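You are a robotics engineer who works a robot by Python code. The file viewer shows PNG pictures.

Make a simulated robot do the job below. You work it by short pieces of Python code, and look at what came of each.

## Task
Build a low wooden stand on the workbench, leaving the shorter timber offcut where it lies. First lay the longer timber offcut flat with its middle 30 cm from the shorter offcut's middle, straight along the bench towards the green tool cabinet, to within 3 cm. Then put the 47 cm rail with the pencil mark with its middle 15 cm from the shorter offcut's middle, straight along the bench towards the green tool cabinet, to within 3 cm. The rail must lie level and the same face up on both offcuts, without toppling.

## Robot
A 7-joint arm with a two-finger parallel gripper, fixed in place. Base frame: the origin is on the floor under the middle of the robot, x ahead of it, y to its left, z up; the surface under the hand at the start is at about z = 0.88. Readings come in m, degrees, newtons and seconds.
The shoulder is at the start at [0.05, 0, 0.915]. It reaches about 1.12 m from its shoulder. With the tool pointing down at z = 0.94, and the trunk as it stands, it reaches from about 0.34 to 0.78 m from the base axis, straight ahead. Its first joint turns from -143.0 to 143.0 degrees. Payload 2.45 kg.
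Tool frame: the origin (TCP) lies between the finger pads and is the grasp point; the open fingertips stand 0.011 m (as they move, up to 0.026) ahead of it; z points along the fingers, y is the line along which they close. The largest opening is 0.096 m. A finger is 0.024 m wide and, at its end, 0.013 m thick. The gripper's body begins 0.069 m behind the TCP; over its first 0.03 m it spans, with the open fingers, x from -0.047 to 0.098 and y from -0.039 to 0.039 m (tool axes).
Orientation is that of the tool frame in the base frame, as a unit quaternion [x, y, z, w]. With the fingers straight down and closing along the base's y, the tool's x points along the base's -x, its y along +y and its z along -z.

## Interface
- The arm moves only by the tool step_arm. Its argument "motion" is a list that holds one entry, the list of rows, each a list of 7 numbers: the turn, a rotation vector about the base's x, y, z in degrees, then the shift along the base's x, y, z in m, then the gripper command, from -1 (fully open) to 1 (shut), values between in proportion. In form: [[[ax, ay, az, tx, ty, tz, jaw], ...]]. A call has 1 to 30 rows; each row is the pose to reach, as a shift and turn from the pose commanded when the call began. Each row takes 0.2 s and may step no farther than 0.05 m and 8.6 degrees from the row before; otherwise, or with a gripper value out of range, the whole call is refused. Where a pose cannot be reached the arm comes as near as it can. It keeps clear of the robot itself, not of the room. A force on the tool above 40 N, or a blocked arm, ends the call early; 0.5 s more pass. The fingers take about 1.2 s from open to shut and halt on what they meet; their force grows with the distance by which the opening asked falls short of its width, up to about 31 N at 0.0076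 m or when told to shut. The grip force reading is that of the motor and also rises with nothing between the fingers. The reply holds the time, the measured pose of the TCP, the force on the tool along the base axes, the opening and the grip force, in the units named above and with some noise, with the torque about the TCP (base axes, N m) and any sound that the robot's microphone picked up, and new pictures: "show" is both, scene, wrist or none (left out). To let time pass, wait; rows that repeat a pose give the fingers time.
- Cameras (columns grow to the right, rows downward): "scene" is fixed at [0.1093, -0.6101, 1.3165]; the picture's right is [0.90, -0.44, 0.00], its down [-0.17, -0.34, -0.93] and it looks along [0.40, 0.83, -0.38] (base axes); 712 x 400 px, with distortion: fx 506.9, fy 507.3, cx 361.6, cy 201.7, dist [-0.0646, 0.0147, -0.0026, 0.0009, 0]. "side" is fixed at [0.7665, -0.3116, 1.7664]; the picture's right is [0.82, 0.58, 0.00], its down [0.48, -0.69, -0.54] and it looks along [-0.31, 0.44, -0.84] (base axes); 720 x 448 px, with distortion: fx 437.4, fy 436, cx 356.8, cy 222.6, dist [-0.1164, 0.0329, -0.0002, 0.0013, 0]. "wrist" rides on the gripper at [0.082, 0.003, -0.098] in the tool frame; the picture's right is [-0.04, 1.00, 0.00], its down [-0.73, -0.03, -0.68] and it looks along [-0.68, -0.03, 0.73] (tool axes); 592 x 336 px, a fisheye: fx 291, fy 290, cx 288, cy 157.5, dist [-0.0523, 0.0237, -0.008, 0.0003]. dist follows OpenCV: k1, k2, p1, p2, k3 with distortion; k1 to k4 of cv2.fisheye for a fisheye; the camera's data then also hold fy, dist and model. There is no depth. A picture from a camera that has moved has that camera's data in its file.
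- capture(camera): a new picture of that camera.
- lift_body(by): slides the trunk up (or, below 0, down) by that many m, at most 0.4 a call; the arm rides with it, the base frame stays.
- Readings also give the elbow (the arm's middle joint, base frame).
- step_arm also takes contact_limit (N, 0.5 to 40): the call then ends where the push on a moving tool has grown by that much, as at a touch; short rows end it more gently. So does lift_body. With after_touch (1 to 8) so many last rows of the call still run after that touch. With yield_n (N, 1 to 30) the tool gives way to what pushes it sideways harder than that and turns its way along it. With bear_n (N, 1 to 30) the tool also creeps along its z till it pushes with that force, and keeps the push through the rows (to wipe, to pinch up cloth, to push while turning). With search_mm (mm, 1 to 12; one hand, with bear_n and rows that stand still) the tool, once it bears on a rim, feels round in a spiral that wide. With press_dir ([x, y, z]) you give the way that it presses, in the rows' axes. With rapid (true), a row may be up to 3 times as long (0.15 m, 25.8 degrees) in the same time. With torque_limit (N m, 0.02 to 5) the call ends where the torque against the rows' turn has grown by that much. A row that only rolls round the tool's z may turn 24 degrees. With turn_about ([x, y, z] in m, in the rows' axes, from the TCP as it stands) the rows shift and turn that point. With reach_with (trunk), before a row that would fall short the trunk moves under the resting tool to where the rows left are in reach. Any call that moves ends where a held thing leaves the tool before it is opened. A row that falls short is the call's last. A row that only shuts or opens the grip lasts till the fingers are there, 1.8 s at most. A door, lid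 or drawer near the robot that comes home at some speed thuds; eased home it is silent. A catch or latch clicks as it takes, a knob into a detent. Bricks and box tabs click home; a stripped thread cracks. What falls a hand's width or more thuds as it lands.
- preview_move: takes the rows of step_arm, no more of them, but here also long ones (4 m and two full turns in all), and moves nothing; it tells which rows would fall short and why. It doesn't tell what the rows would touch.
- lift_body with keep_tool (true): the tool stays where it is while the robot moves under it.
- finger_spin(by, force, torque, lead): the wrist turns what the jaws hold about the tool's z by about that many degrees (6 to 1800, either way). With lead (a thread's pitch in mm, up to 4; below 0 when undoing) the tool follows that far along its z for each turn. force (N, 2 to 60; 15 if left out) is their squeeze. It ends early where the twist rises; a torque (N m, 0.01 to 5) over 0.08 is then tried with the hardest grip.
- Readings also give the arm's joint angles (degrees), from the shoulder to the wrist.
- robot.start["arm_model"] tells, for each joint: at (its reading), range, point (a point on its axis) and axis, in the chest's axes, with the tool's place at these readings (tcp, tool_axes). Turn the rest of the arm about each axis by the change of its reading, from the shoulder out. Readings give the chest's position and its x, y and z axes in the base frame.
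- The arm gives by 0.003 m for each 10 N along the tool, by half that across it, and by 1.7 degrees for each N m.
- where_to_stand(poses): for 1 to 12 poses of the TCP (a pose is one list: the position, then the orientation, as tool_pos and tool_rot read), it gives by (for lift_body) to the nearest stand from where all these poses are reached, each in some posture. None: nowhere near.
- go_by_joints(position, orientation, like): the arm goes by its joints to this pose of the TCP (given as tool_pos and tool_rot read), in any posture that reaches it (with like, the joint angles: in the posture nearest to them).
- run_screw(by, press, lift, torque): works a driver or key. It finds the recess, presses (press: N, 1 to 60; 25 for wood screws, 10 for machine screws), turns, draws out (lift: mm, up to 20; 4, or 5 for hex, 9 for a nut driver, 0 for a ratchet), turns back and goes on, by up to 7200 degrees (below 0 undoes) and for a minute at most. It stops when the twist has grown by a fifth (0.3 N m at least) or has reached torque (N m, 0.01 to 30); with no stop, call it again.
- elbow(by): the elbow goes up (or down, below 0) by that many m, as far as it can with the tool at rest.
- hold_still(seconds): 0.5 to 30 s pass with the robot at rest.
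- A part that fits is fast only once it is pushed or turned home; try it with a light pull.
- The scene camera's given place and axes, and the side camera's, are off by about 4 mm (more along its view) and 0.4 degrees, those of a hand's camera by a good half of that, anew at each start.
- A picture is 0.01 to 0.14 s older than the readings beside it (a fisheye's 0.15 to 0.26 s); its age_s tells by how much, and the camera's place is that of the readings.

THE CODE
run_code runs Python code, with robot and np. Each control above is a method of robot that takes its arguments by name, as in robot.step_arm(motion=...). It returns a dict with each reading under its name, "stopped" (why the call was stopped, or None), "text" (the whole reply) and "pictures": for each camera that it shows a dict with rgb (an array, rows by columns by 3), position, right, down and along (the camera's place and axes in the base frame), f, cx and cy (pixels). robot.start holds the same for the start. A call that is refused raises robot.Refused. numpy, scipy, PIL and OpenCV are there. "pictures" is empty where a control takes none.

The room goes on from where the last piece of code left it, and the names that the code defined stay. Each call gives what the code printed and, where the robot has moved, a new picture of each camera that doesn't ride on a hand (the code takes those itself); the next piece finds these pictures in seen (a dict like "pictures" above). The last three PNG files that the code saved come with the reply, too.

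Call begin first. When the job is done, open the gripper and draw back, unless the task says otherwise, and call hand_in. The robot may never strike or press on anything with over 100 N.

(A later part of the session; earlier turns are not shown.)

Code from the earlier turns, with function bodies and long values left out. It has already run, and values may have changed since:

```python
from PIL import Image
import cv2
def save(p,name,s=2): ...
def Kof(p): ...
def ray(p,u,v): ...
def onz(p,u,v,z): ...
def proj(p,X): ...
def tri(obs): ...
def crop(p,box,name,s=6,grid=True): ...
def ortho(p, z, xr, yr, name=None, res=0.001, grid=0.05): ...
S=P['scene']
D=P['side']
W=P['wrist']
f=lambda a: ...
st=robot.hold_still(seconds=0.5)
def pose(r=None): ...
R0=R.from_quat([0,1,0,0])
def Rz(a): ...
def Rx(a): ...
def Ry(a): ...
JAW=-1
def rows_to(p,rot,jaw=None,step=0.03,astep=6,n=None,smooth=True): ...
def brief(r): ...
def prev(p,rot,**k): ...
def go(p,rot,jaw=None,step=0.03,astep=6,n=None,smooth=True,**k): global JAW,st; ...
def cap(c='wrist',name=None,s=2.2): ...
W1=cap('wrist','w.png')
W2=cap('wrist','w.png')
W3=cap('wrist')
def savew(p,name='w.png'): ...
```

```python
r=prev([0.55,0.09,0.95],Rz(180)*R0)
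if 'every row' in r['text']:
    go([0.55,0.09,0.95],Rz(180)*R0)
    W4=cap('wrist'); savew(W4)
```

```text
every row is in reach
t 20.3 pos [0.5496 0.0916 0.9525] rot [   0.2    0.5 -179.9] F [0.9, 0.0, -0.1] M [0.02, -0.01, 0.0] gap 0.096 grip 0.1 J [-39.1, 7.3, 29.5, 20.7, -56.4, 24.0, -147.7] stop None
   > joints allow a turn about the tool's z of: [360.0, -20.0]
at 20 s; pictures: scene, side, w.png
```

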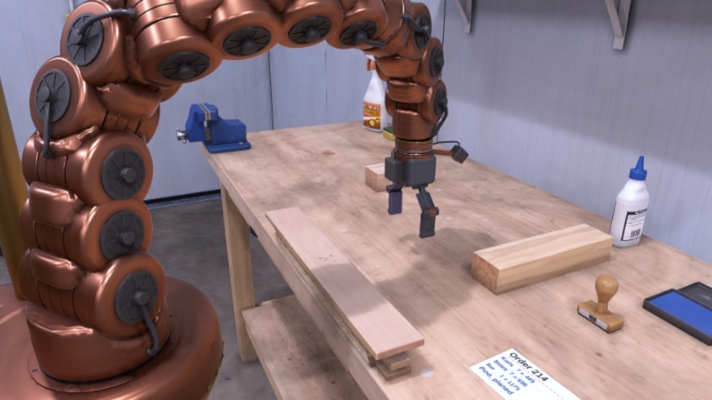

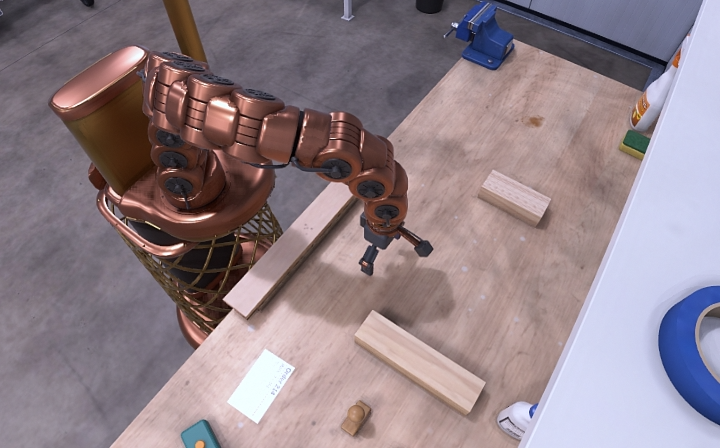

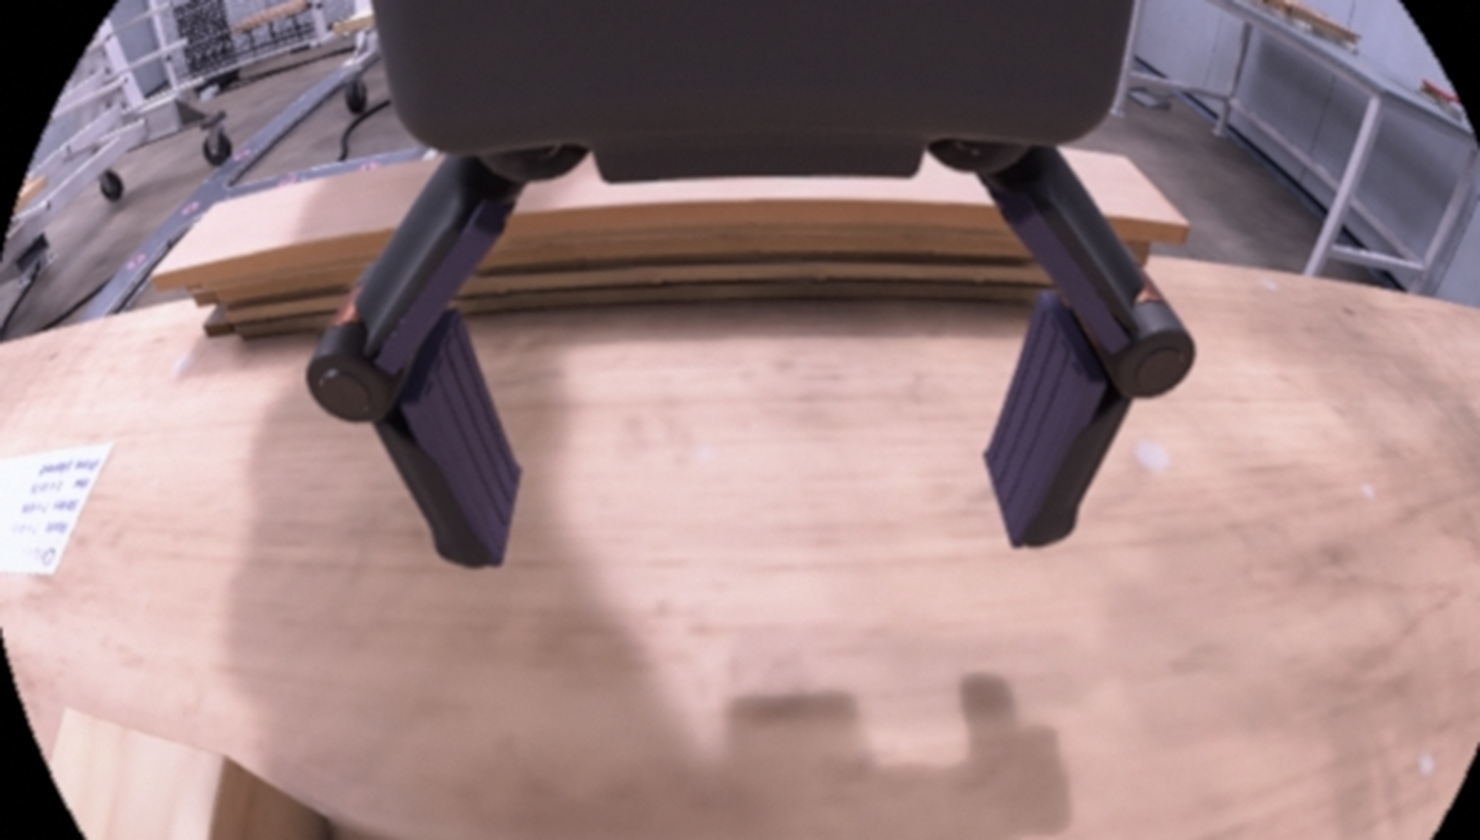

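```python
def planeview(p,o,eu,ev,w,h,res,name,grid=None):
    us=np.arange(0,w,res);vs=np.arange(0,h,res);U,V=np.meshgrid(us,vs)
    pts=np.array(o)+U.reshape(-1,1)*np.array(eu)+V.reshape(-1,1)*np.array(ev)
    uv=proj(p,pts).reshape(U.shape+(2,)).astype(np.float32)
    im=cv2.remap(p['rgb'],uv[...,0],uv[...,1],cv2.INTER_CUBIC)
    if name: Image.fromarray(im).save(name)
    return im
im=planeview(W4,[0.401,-0.22,0.95],[0,1,0],[0,0,-1],0.54,0.1,0.0004,None)
im=(255*(im/255.)**0.65).astype(np.uint8)
for z in np.arange(0.86,0.95,0.01):
    r_=int((0.95-z)/0.0004); cv2.line(im,(0,r_),(20,r_),(255,0,0),1); cv2.line(im,(740,r_),(750,r_),(255,0,0),1); cv2.putText(im,'%.2f'%z,(22,r_+4),0,0.4,(255,0,0),1)
Image.fromarray(im).save('a.png')
p=dict(W4); p['rgb']=(255*(W4['rgb']/255.)**0.65).astype(np.uint8)
crop(p,(400,180,560,280),'b.png',9); crop(p,(90,180,250,280),'c.png',9)
```

```text
at 20 s; pictures: a.png, b.png, c.png
```

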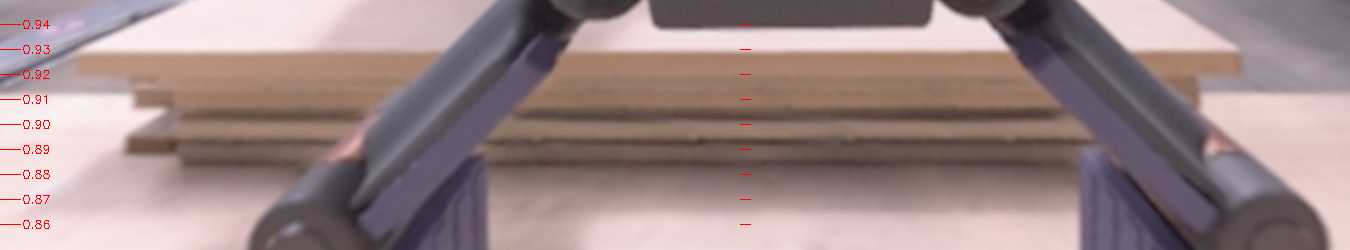

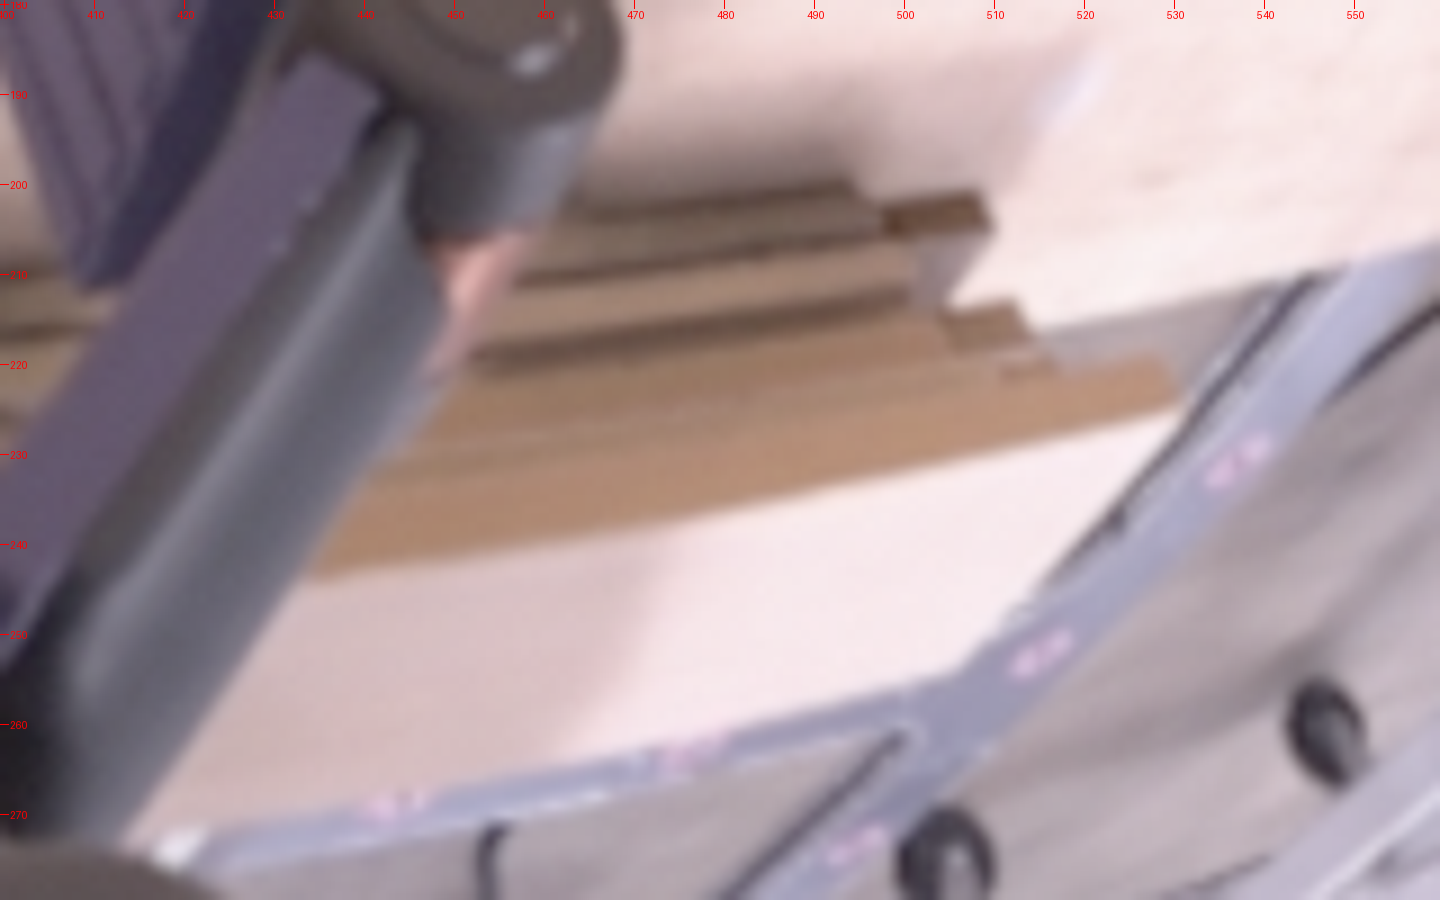

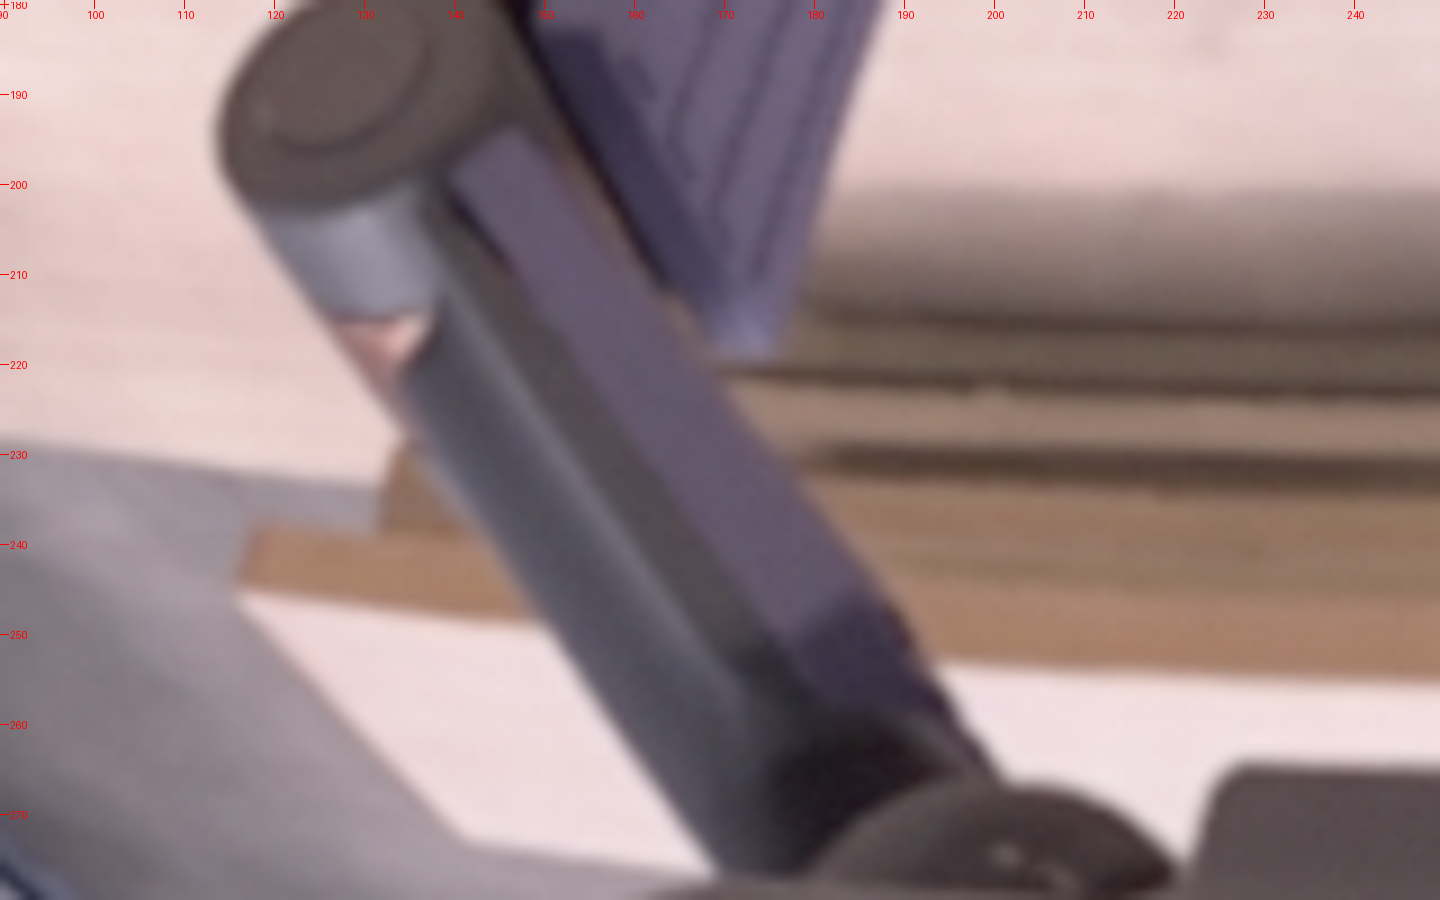

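```python
print('pile outer bottom',onz(S,368,365,0.875),onz(S,371,366.5,0.875),onz(S,387,380,0.875),onz(S,410.5,373,0.875))
print('bench front edge side',[onz(D,*f(a),0.875).round(4) for a in [(243,984),(510,683),(802,360),(1017,126)]])
print('bench back edge scene',[onz(S,*f(a),0.875).round(4) for a in [(920,296),(1340,482),(1565,578)]])
print('shelf edge', [[onz(D,*f(a),z).round(3) for a in [(1550,0),(1140,984)]] for z in (1.35,1.45,1.55)])
go([0.55,0.09,1.08],Rz(90)*R0)
go([0.62,0.0,1.08],R0)
W5=cap('wrist'); savew(W5)
```

```text
pile outer bottom [ 0.34416724 -0.14527908  0.875     ] [ 0.34634855 -0.1495446   0.875     ] [ 0.35292048 -0.18053157  0.875     ] [ 0.38569044 -0.18242783  0.875     ]
bench front edge side [array([ 0.3457, -0.5349,  0.875 ]), array([ 0.3453, -0.1867,  0.875 ]), array([0.3456, 0.3205, 0.875 ]), array([0.3461, 0.8872, 0.875 ])]
bench back edge scene [array([1.0155, 0.8177, 0.875 ]), array([1.0137, 0.0381, 0.875 ]), array([ 1.021, -0.182,  0.875])]
shelf edge [[array([0.864, 0.708, 1.35 ]), array([ 0.864, -0.204,  1.35 ])], [array([0.841, 0.463, 1.45 ]), array([ 0.84, -0.23,  1.45])], [array([0.817, 0.218, 1.55 ]), array([ 0.817, -0.256,  1.55 ])]]
t 25.1 pos [0.5507 0.0884 1.0789] rot [ 0.1  0.3 90. ] F [-0.1, -0.6, -0.3] M [0.0, -0.03, -0.01] gap 0.096 grip 0.0 J [-37.2, 6.4, 20.5, 17.3, -38.3, 29.0, -66.4] stop None
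   > joints allow a turn about the tool's z of: [260.0, -110.0]
t 30.1 pos [ 6.2000e-01 -1.0000e-04  1.0802e+00] rot [ 0.1  0.2 -0.2] F [-0.2, 0.1, 0.7] M [-0.03, 0.01, -0.01] gap 0.096 grip 0.1 J [-33.4, 10.6, 21.4, 11.0, -35.2, 31.6, 4.2] stop None
   > joints allow a turn about the tool's z of: [190.0, -170.0]
at 30 s; pictures: scene, side, w.png
```

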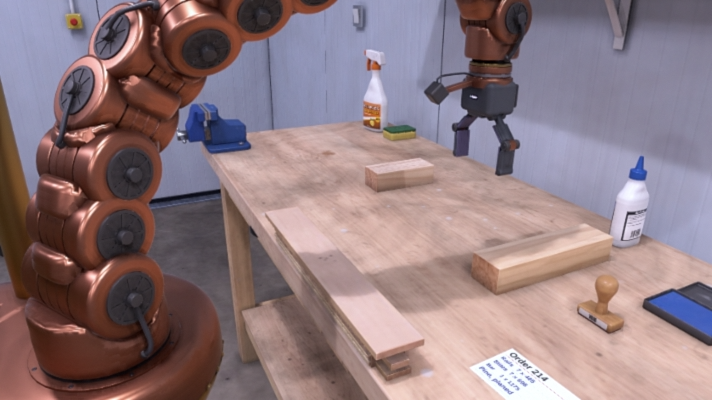

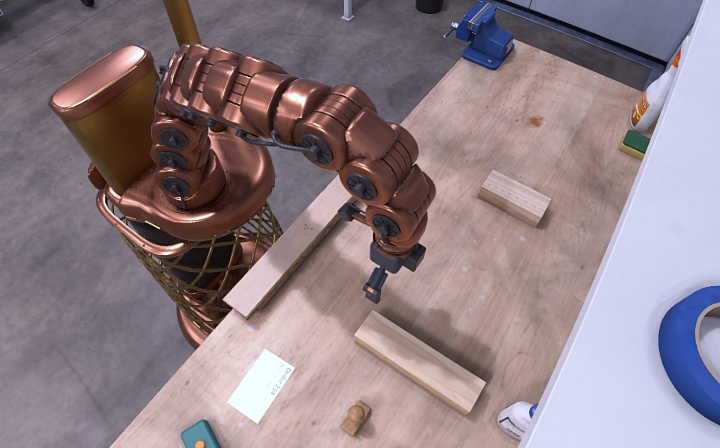

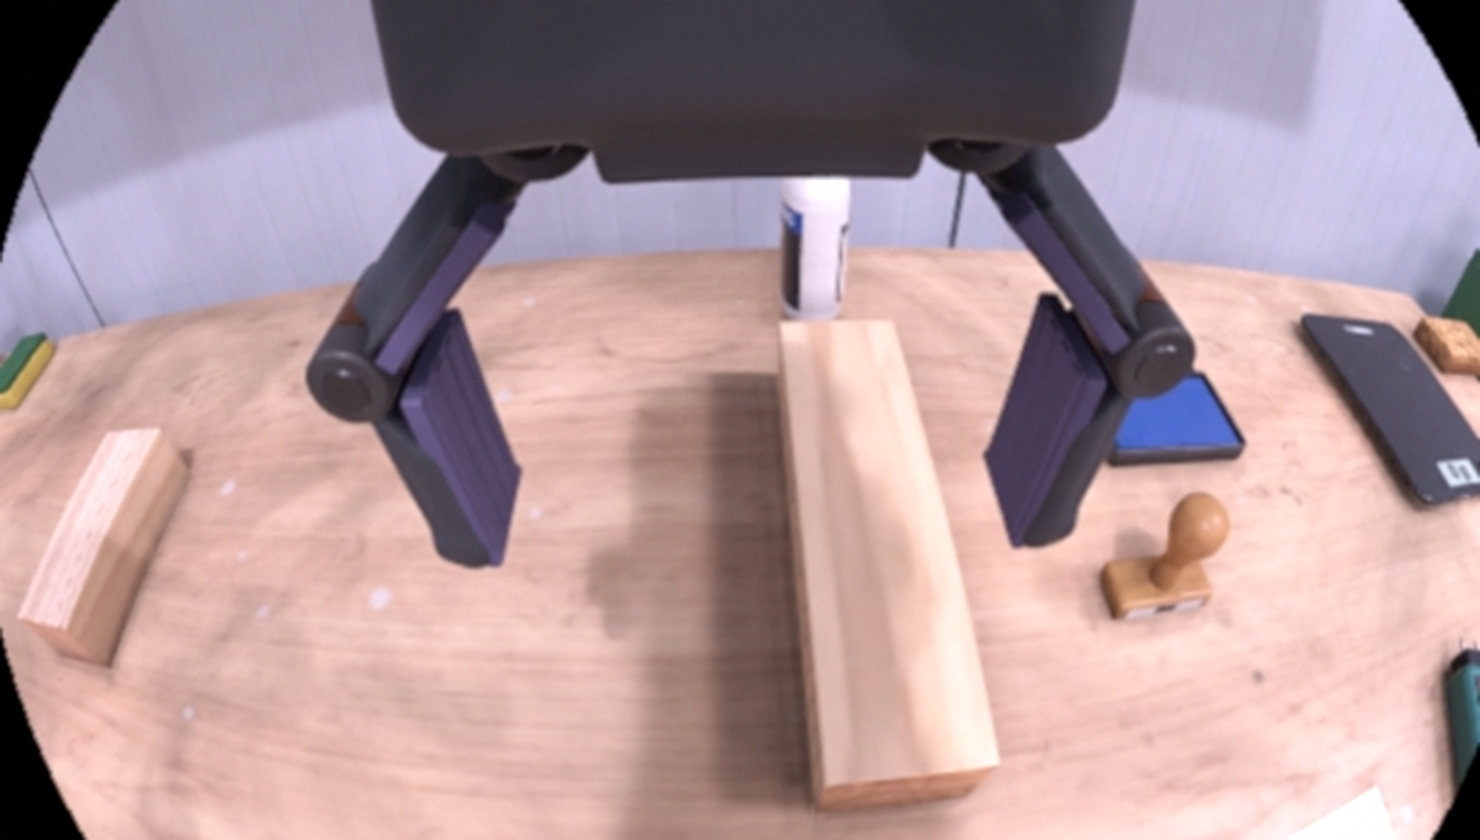

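```python
g=lambda a:(591-(a[0]/2.5-0.3),335-(a[1]/2.5-0.3))   # flipped 2.5x picture -> pixel
print('spot2',tri([(W,*f((327,231))),(W1,*f((737,245))),(W2,*g((746,736))),(W3,*g((673,582))),(W4,*g((1152,456)))]))
print('spot3',tri([(W1,*f((996,289))),(W2,*g((616,427))),(W3,*g((1160,621))),(W5,*g((379,598)))]))
print('long b',tri([(W2,*g((1032,322))),(W5,*g((999,765)))]))
print('long a',tri([(W2,*g((975,348))),(W5,*g((824,786))),(W,*f((135,396))),(W1,*f((840,497)))]))
print('short b',tri([(W,*f((575,433))),(W1,*f((1020,73))),(W2,*g((335,590))),(W3,*g((953,284))),(W5,*g((60,629)))]))
for z in (0.924,0.927):
    L=np.array([onz(W5,*g(a),z) for a in [(824,786),(999,765),(893,321),(780,323)]]);print(L.round(4),L.mean(0))
    L=np.array([onz(W,*f(a),z) for a in [(575,433),(666,431),(666,541),(593,543)]]);print(L.round(4),L.mean(0))
ortho(W5,0.926,(0.55,0.92),(-0.2,0.1),'a.png',0.0005)
ortho(W,0.926,(0.58,0.86),(0.3,0.55),'b.png',0.0005)
q=lambda r:list(r.as_quat())
for ps in ([[0.731,-0.055,0.91,*q(R0)],[0.719,0.128,0.91,*q(R0)]],[[0.368,0.048,0.935,*q(Rz(90)*R0)]],[[0.719,0.278,0.945,*q(Rz(90)*R0)],[0.719,0.278,1.0,*q(Rz(90)*R0)]],[[0.368,0.048,0.935,*q(Rz(90)*R0)],[0.368,0.048,1.0,*q(Rz(90)*R0)],[0.719,0.278,0.945,*q(Rz(90)*R0)],[0.719,0.278,1.0,*q(Rz(90)*R0)]]):
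    print(robot.where_to_stand(poses=[list(map(float,x)) for x in ps])['text'])
```

```text
spot2 (array([0.48654084, 0.23532295, 0.87972533]), [0.0037, 0.0009, 0.0002, 0.0005, 0.0031])
spot3 (array([0.71128176, 0.19459934, 0.87806046]), [0.0015, 0.0013, 0.002, 0.0024])
long b (array([ 0.61142549, -0.09116701,  0.9149039 ]), [0.0021, 0.0021])
long a (array([ 0.60676246, -0.02254   ,  0.92148653]), [0.0026, 0.0015, 0.003, 0.0051])
short b (array([0.64283519, 0.39416799, 0.92535399]), [0.0028, 0.0025, 0.0002, 0.0037, 0.0008])
[[ 0.6065 -0.0238  0.924 ]
 [ 0.6071 -0.0888  0.924 ]
 [ 0.8633 -0.0886  0.924 ]
 [ 0.8626 -0.0235  0.924 ]] [ 0.73486079 -0.0561888   0.924     ]
[[0.6469 0.396  0.924 ]
 [0.6472 0.4616 0.924 ]
 [0.8073 0.4612 0.924 ]
 [0.8085 0.3941 0.924 ]] [0.7274915  0.42820247 0.924     ]
[[ 0.6057 -0.0235  0.927 ]
 [ 0.6063 -0.0877  0.927 ]
 [ 0.8594 -0.0875  0.927 ]
 [ 0.8587 -0.0232  0.927 ]] [ 0.73253057 -0.05549699  0.927     ]
[[0.6433 0.3965 0.927 ]
 [0.6436 0.4615 0.927 ]
 [0.8021 0.4611 0.927 ]
 [0.8033 0.3947 0.927 ]] [0.72306297 0.42845839 0.927     ]
by: 0.0
by: 0.0
by: None
by: None
at 30 s; pictures: scene, side, a.png, b.png
```

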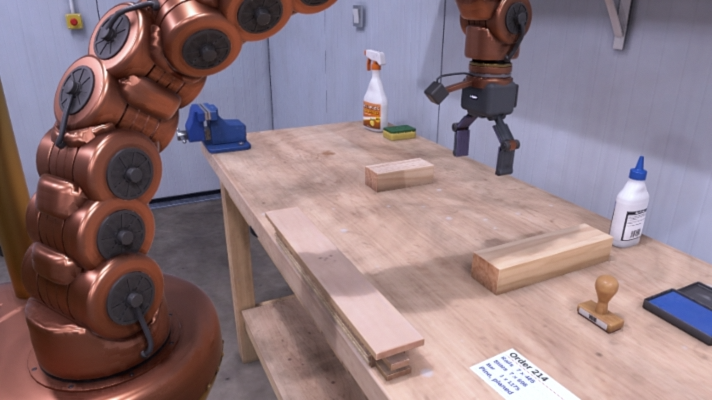

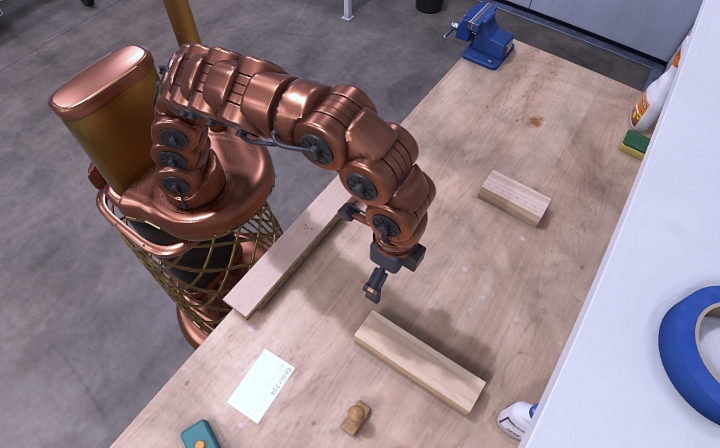

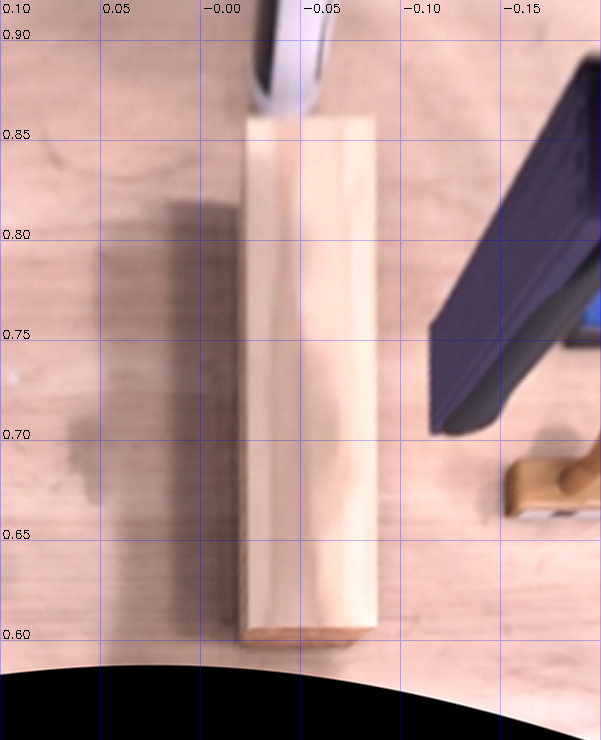

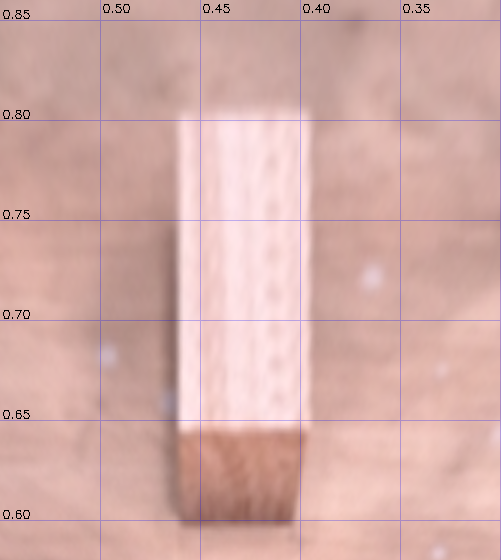

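```python
def wts(ps): return robot.where_to_stand(poses=[[*map(float,p),*map(float,r.as_quat())] for p,r in ps])['text']
for (x,y) in [(0.722,0.278),(0.722,0.255),(0.712,0.27),(0.722,0.24),(0.722,0.22)]:
    print(x,y,[ (z,wts([([x,y,z],Rz(90)*R0)])) for z in (0.94,0.96,0.98,1.0,1.04)])
for a in (5,10,15):
    print('leanx',a,[ (z,wts([([0.722,0.278,z],Rx(a)*Rz(90)*R0)])) for z in (0.94,0.96,0.98,1.0,1.04)])
for a in (2,4):
    print('leany',a,[ (z,wts([([0.722,0.278,z],Ry(-a)*Rz(90)*R0)])) for z in (0.94,0.96,0.98,1.0,1.04)])
print([ (z,wts([([0.371,0.048,z],Rz(90)*R0)])) for z in (0.93,0.96,0.98,1.0,1.04)])
print([ (z,wts([([0.733,-0.056,z],R0)])) for z in (0.91,0.96,0.98,1.0,1.04)])
print(st['trunk travel left (down, up)'])
```

```text
0.722 0.278 [(0.94, 'by: 0.0'), (0.96, 'by: 0.0'), (0.98, 'by: None'), (1.0, 'by: None'), (1.04, 'by: None')]
0.722 0.255 [(0.94, 'by: 0.0'), (0.96, 'by: 0.0'), (0.98, 'by: 0.0'), (1.0, 'by: None'), (1.04, 'by: None')]
0.712 0.27 [(0.94, 'by: 0.0'), (0.96, 'by: 0.0'), (0.98, 'by: 0.0'), (1.0, 'by: 0.0'), (1.04, 'by: None')]
0.722 0.24 [(0.94, 'by: 0.0'), (0.96, 'by: 0.0'), (0.98, 'by: 0.0'), (1.0, 'by: 0.0'), (1.04, 'by: None')]
0.722 0.22 [(0.94, 'by: 0.0'), (0.96, 'by: 0.0'), (0.98, 'by: 0.0'), (1.0, 'by: 0.0'), (1.04, 'by: None')]
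leanx 5 [(0.94, 'by: 0.0'), (0.96, 'by: 0.0'), (0.98, 'by: 0.0'), (1.0, 'by: 0.0'), (1.04, 'by: None')]
leanx 10 [(0.94, 'by: 0.0'), (0.96, 'by: 0.0'), (0.98, 'by: 0.0'), (1.0, 'by: 0.0'), (1.04, 'by: None')]
leanx 15 [(0.94, 'by: 0.0'), (0.96, 'by: 0.0'), (0.98, 'by: 0.0'), (1.0, 'by: 0.0'), (1.04, 'by: 0.0')]
leany 2 [(0.94, 'by: 0.0'), (0.96, 'by: 0.0'), (0.98, 'by: 0.0'), (1.0, 'by: None'), (1.04, 'by: None')]
leany 4 [(0.94, 'by: 0.0'), (0.96, 'by: 0.0'), (0.98, 'by: 0.0'), (1.0, 'by: 0.0'), (1.04, 'by: None')]
[(0.93, 'by: 0.0'), (0.96, 'by: 0.0'), (0.98, 'by: 0.0'), (1.0, 'by: 0.0'), (1.04, 'by: 0.0')]
[(0.91, 'by: 0.0'), (0.96, 'by: 0.0'), (0.98, 'by: 0.0'), (1.0, 'by: 0.0'), (1.04, 'by: 0.0')]
[-0.575, 0.065]
at 30 s; pictures: scene, side
```

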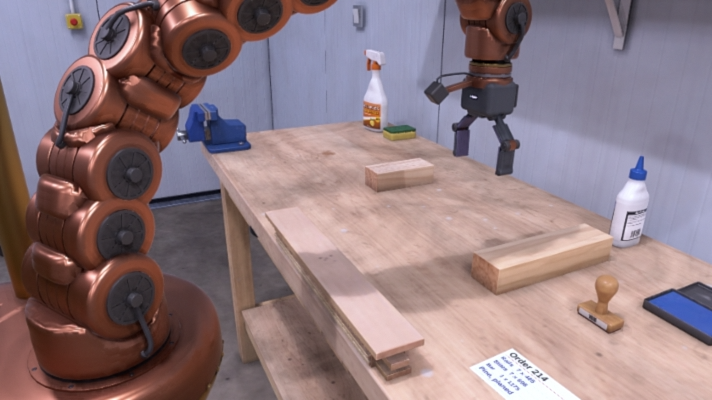

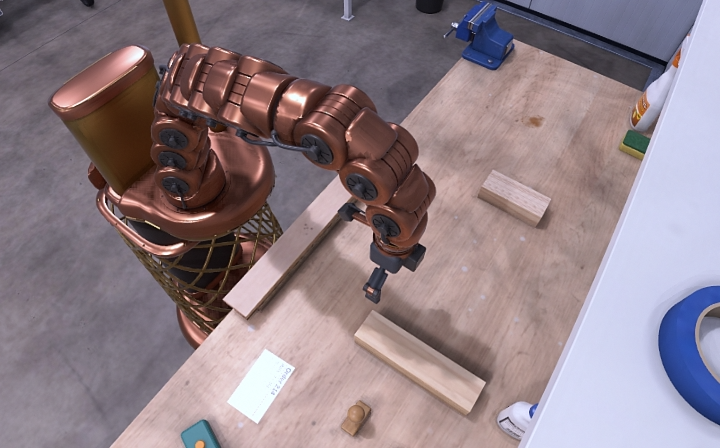

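```python
print('bottle',onz(S,*f((1380,532)),0.876), onz(D,*f((1120,928)),0.88))
prev([0.733,-0.056,0.97],R0)
go([0.733,-0.056,0.97],R0)
st=robot.hold_still(seconds=0.6); brief(st)
W6=cap('wrist'); savew(W6)
ortho(W6,0.926,(0.62,0.92),(-0.2,0.1),'a.png',0.0005)
```

```text
bottle [ 0.95304769 -0.05492173  0.876     ] [ 0.93873407 -0.05092289  0.88      ]
every row is in reach
t 32.4 pos [ 0.7331 -0.0558  0.9701] rot [-0.2 -0.1  0. ] F [-0.1, 0.1, 0.2] M [0.01, -0.02, -0.01] gap 0.096 grip 0.1 J [-20.6, 22.3, 16.2, 2.3, -12.4, 33.4, -11.8] stop None
   > joints allow a turn about the tool's z of: [190.0, -170.0]
t 33.0 pos [ 0.7331 -0.056   0.9699] rot [-0.2 -0.2 -0.1] F [-0.2, -0.2, -0.8] M [0.01, 0.0, 0.02] gap 0.096 grip 0.1 J [-20.7, 22.3, 16.2, 2.4, -12.5, 33.3, -11.8] stop None
   > mean force: [-0.17, -0.11, -0.15]
at 33 s; pictures: scene, side, w.png, a.png
```

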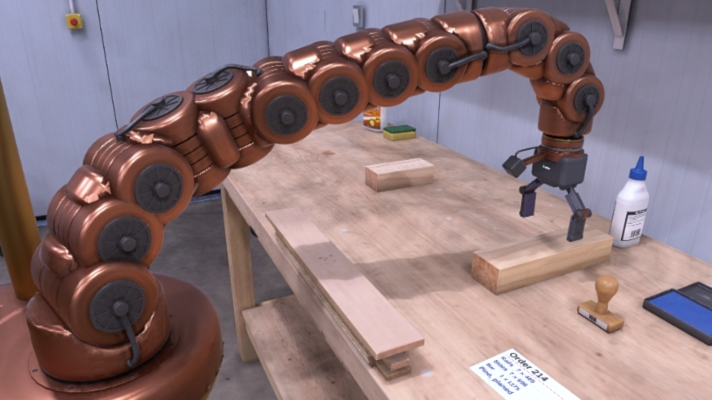

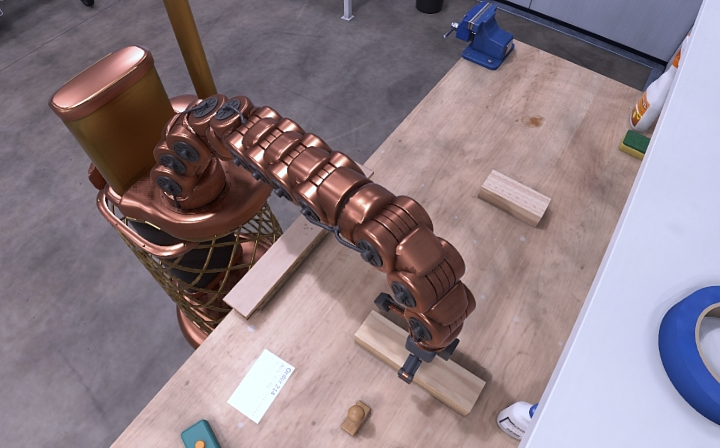

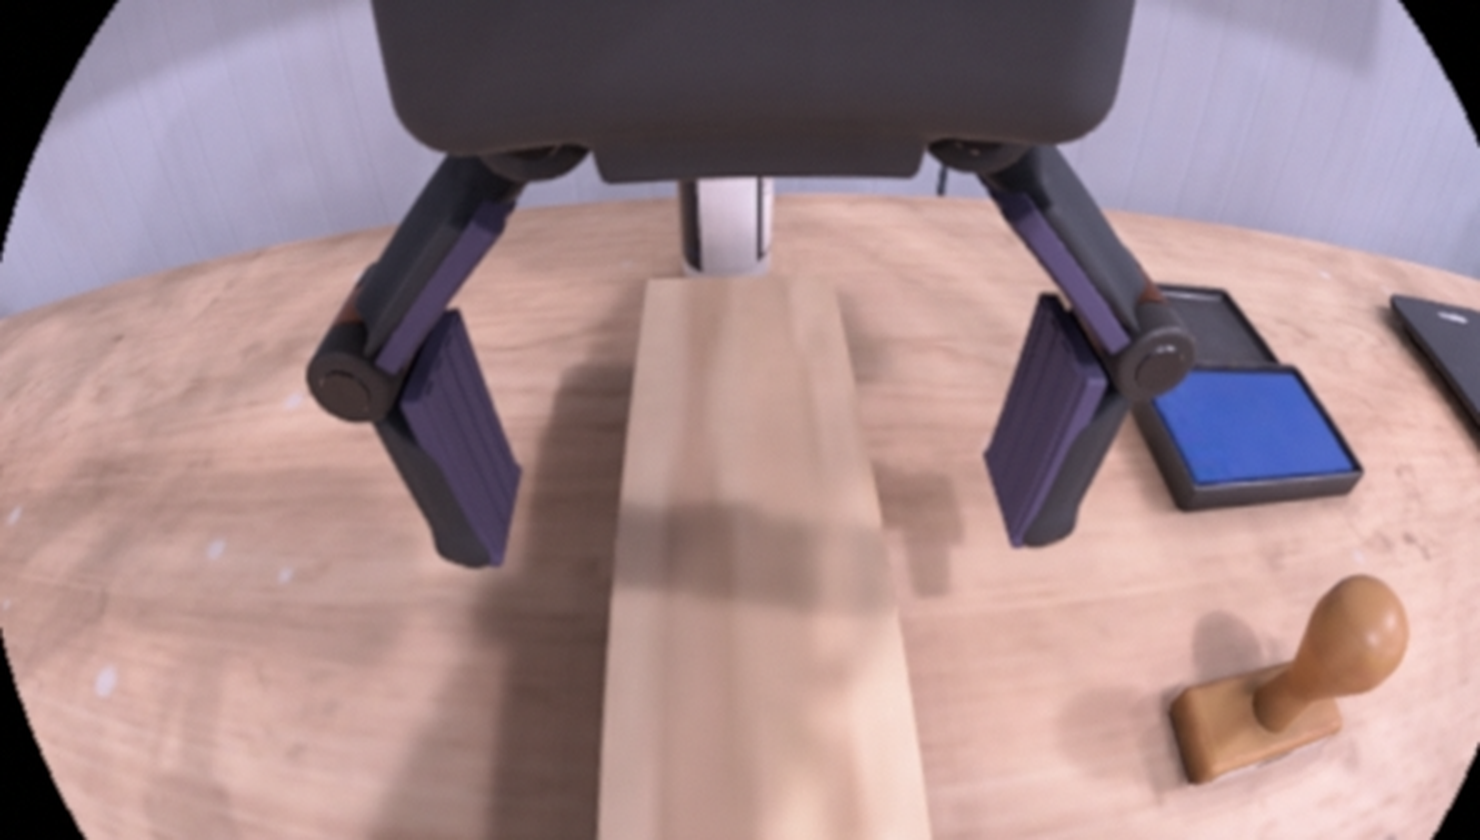

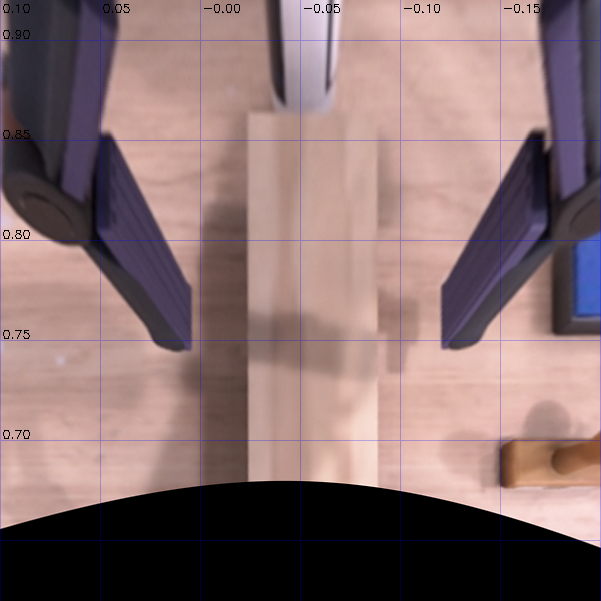

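```python
go([0.733,-0.0562,0.910],R0,contact_limit=6,n=10)
def grip(j,n=1):
    global st,JAW
    JAW=j; st=robot.step_arm(motion=[[[0,0,0,0,0,0,float(j)]]*n]); brief(st); return st
if st['stopped'] is None:
    grip(1,3)
    savew(cap('wrist'))
```

```text
t 36.0 pos [ 0.7322 -0.0569  0.9088] rot [-0.1 -0.1  0. ] F [0.3, -1.1, 0.3] M [0.0, -0.02, -0.01] gap 0.096 grip 0.1 J [-21.1, 22.5, 17.2, 4.9, -12.6, 29.7, -11.1] stop None
   > joints allow a turn about the tool's z of: [190.0, -170.0]
t 37.6 pos [ 0.7324 -0.0572  0.909 ] rot [-0.2  0.   0.3] F [-0.4, -0.6, 1.3] M [0.11, 0.02, -0.11] gap 0.0659 grip 30.0 J [-20.9, 22.6, 17.1, 4.8, -12.5, 29.8, -11.5] stop None
   > mean force: [-0.5, 0.09, 0.39]
   > joints allow a turn about the tool's z of: [190.0, -170.0]
at 38 s; pictures: scene, side, w.png
```

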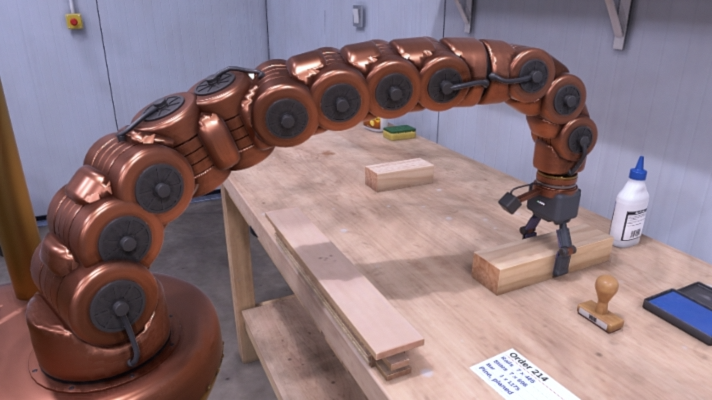

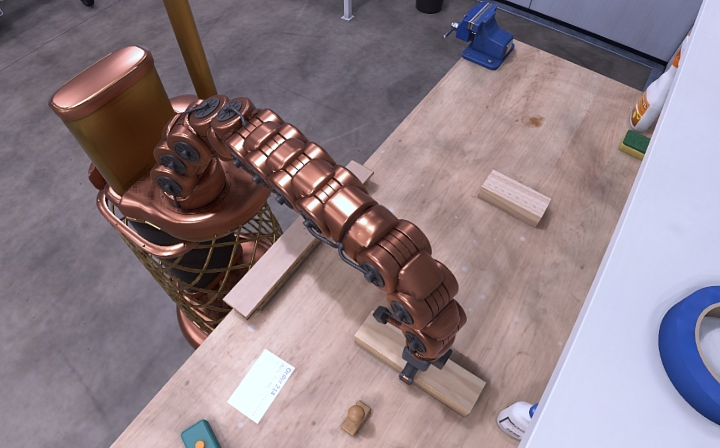

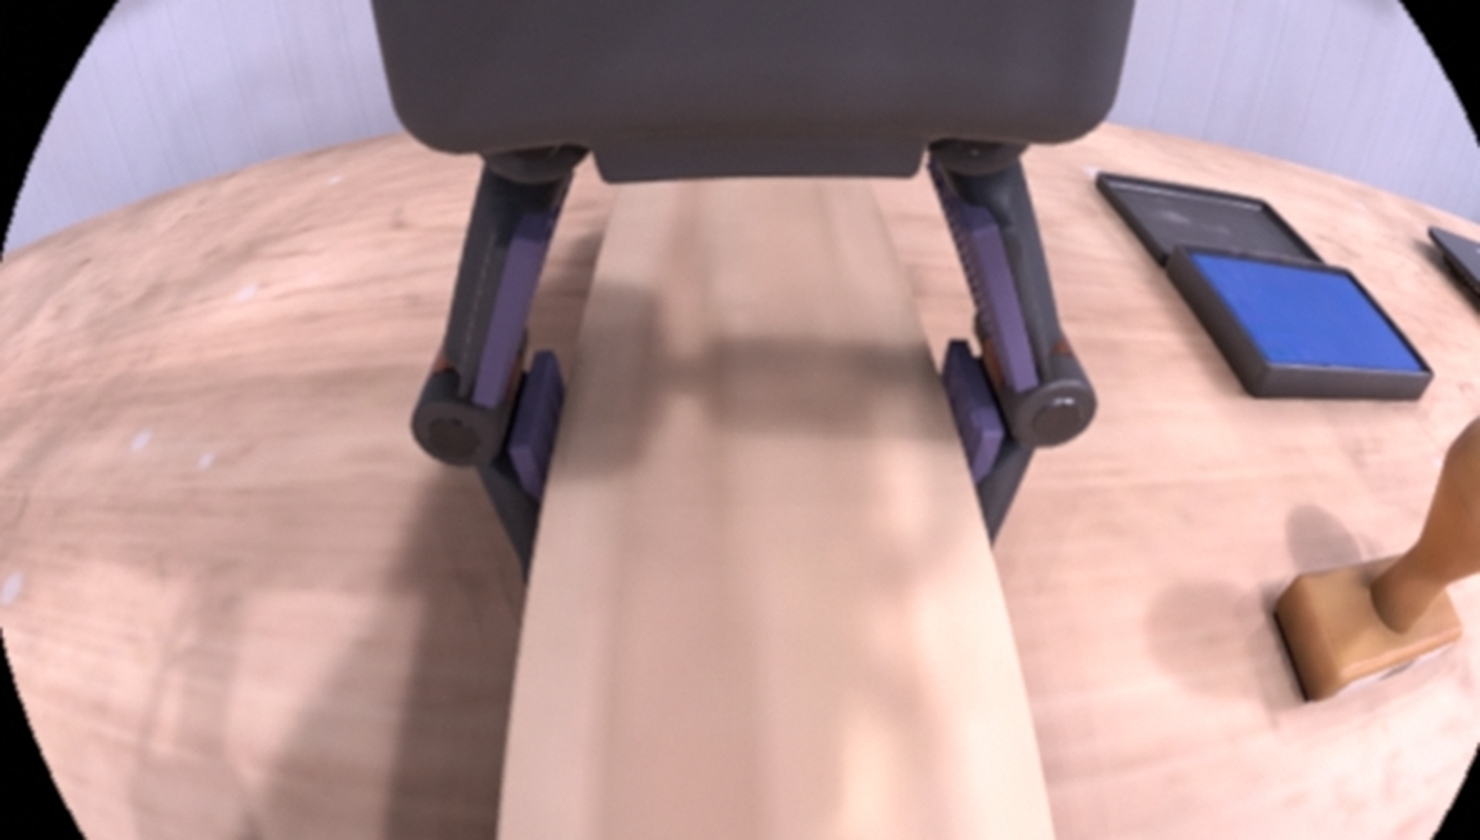

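```python
go([0.7324,-0.0565,0.95],R0,n=8)
st=robot.hold_still(seconds=1); brief(st)
savew(cap('wrist'))
prev([0.7215,0.1275,0.95],R0)
```

```text
t 39.6 pos [ 0.7332 -0.0547  0.9506] rot [ 0.1  0.1 -0.1] F [-0.8, -0.6, -4.4] M [-0.02, -0.01, -0.01] gap 0.0659 grip 30.2 J [-20.2, 22.2, 16.2, 3.4, -12.1, 32.0, -11.3] stop None
   > joints allow a turn about the tool's z of: [190.0, -170.0]
t 40.6 pos [ 0.7332 -0.0547  0.9505] rot [ 0.1  0.1 -0.1] F [-0.2, 0.0, -3.5] M [0.01, 0.03, 0.0] gap 0.0659 grip 29.6 J [-20.2, 22.2, 16.2, 3.4, -12.1, 32.1, -11.3] stop None
   > mean force: [-0.2, -0.05, -4.21]
every row is in reach
at 41 s; pictures: scene, side, w.png
```

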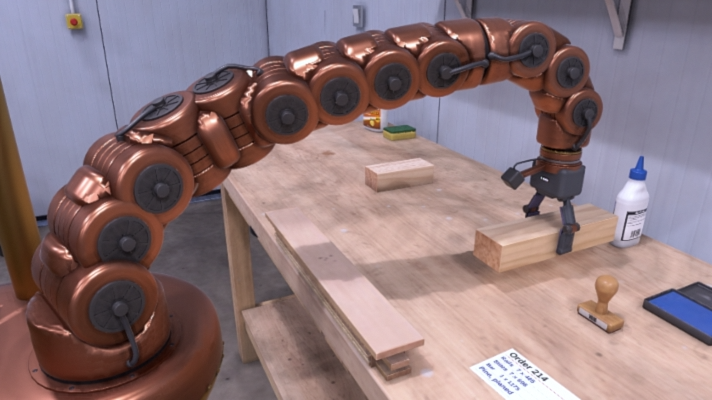

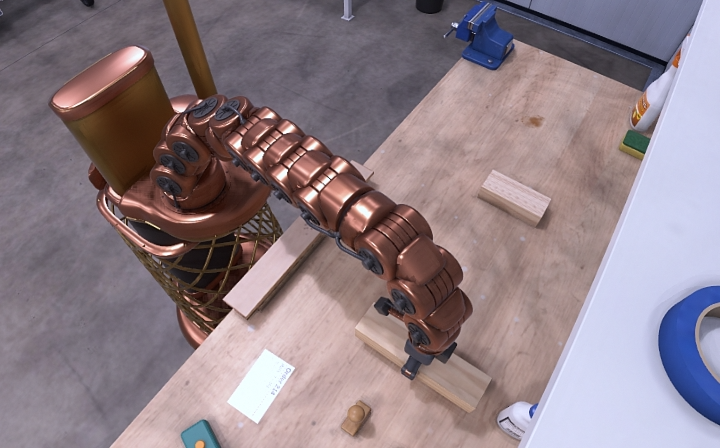

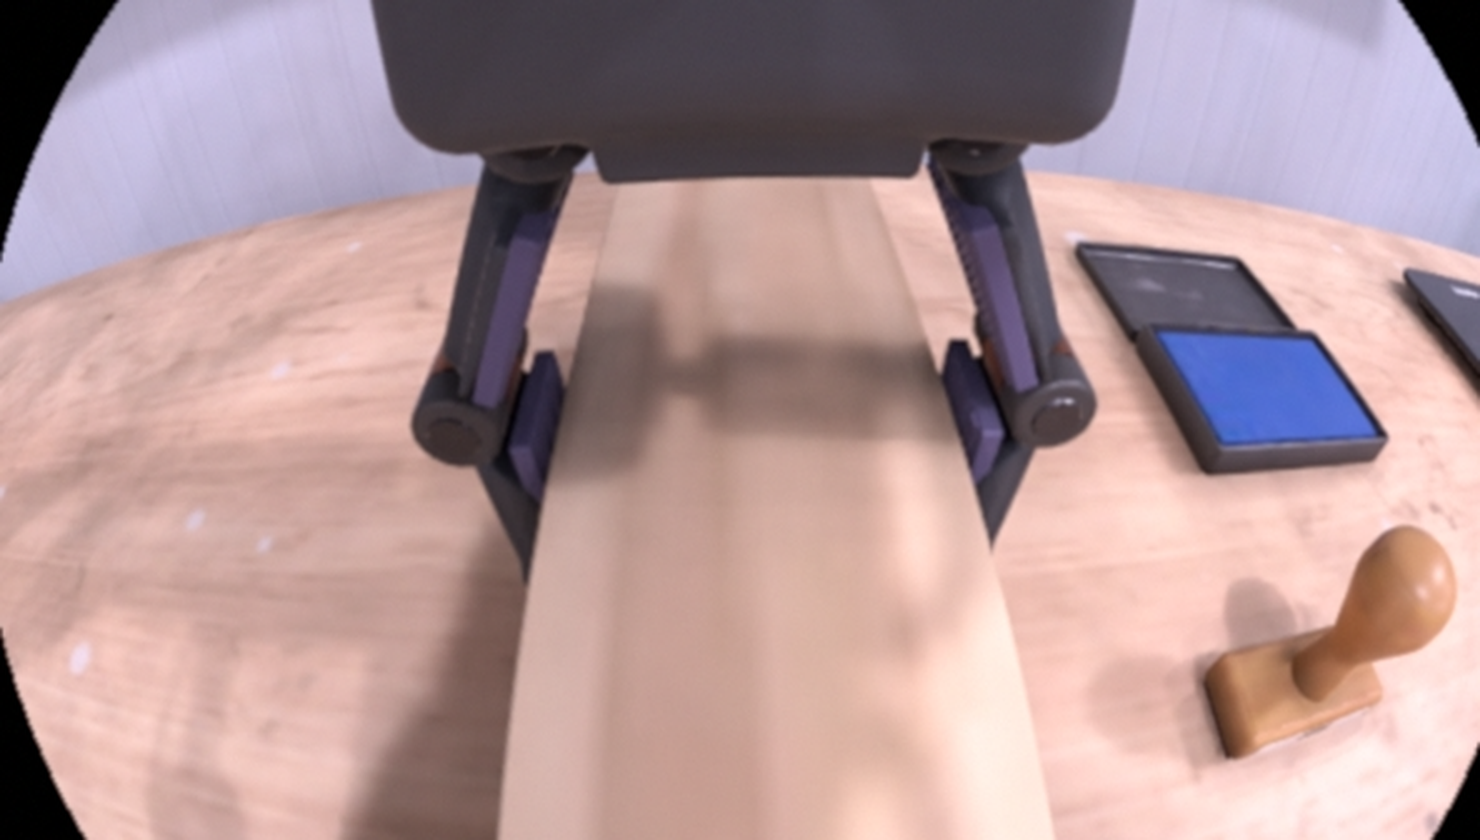

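```python
go([0.721,0.128,0.945],R0,step=0.02)
go([0.721,0.128,0.916],R0,n=8)
go([0.721,0.128,0.906],R0,n=14,smooth=False,contact_limit=3.5)
st=robot.hold_still(seconds=0.6); brief(st)
savew(cap('wrist'))
```

```text
t 42.6 pos [0.7284 0.0305 0.9534] rot [ 0.  -0.3 -0.2] F [-1.6, -1.2, 11.4] M [-0.19, 0.14, 0.02] gap 0.0222 grip 2.9 J [-24.2, 20.9, 14.3, 5.6, -12.7, 30.5, -1.9] stop stopped in row 9: the held thing left the tool; the commanded pose is now the measured one
   > joints allow a turn about the tool's z of: [180.0, -170.0]
   > stopped in row 9: the held thing left the tool; the commanded pose is now the measured one
t 44.1 pos [0.7287 0.0728 0.9529] rot [-0.1 -0.2 -0.2] F [0.4, -2.2, 5.6] M [-0.01, 0.08, 0.05] gap 0.0 grip 23.8 J [-25.8, 21.0, 13.0, 5.6, -11.6, 30.6, 2.1] stop stopped in row 5: the force on the tool passed its limit at 43 N (the readings are from after the stop); the commanded pose is now the measured one
   > joints allow a turn about the tool's z of: [180.0, -180.0]
   > stops so far: 1, the hardest at 43 N
   > stopped in row 5: the force on the tool passed its limit at 43 N (the readings are from after the stop); the commanded pose is now the measured one
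t 45.0 pos [0.7285 0.0732 0.9529] rot [ 0.  -0.2 -0.2] F [0.3, 0.5, 0.5] M [0.03, -0.02, 0.03] gap 0.0 grip 23.7 J [-25.7, 21.0, 13.0, 5.7, -11.5, 30.5, 2.2] stop stopped in row 2: the force on the tool changed by as much as was asked; the commanded pose now lies on the row's line, as far along as the tool got
   > joints allow a turn about the tool's z of: [180.0, -180.0]
   > stops so far: 1, the hardest at 43 N
   > stopped in row 2: the force on the tool changed by as much as was asked; the commanded pose now lies on the row's line, as far along as the tool got
t 45.6 pos [0.7285 0.0728 0.9528] rot [ 0.  -0.3 -0.3] F [-0.3, -0.2, 2.4] M [-0.01, 0.06, 0.01] gap 0.0 grip 24.6 J [-25.7, 21.0, 13.0, 5.7, -11.5, 30.5, 2.3] stop None
   > mean force: [-0.16, -0.1, 1.11]
   > stops so far: 1, the hardest at 43 N
at 46 s; hardest force stop 43 N; pictures: scene, side, w.png
```

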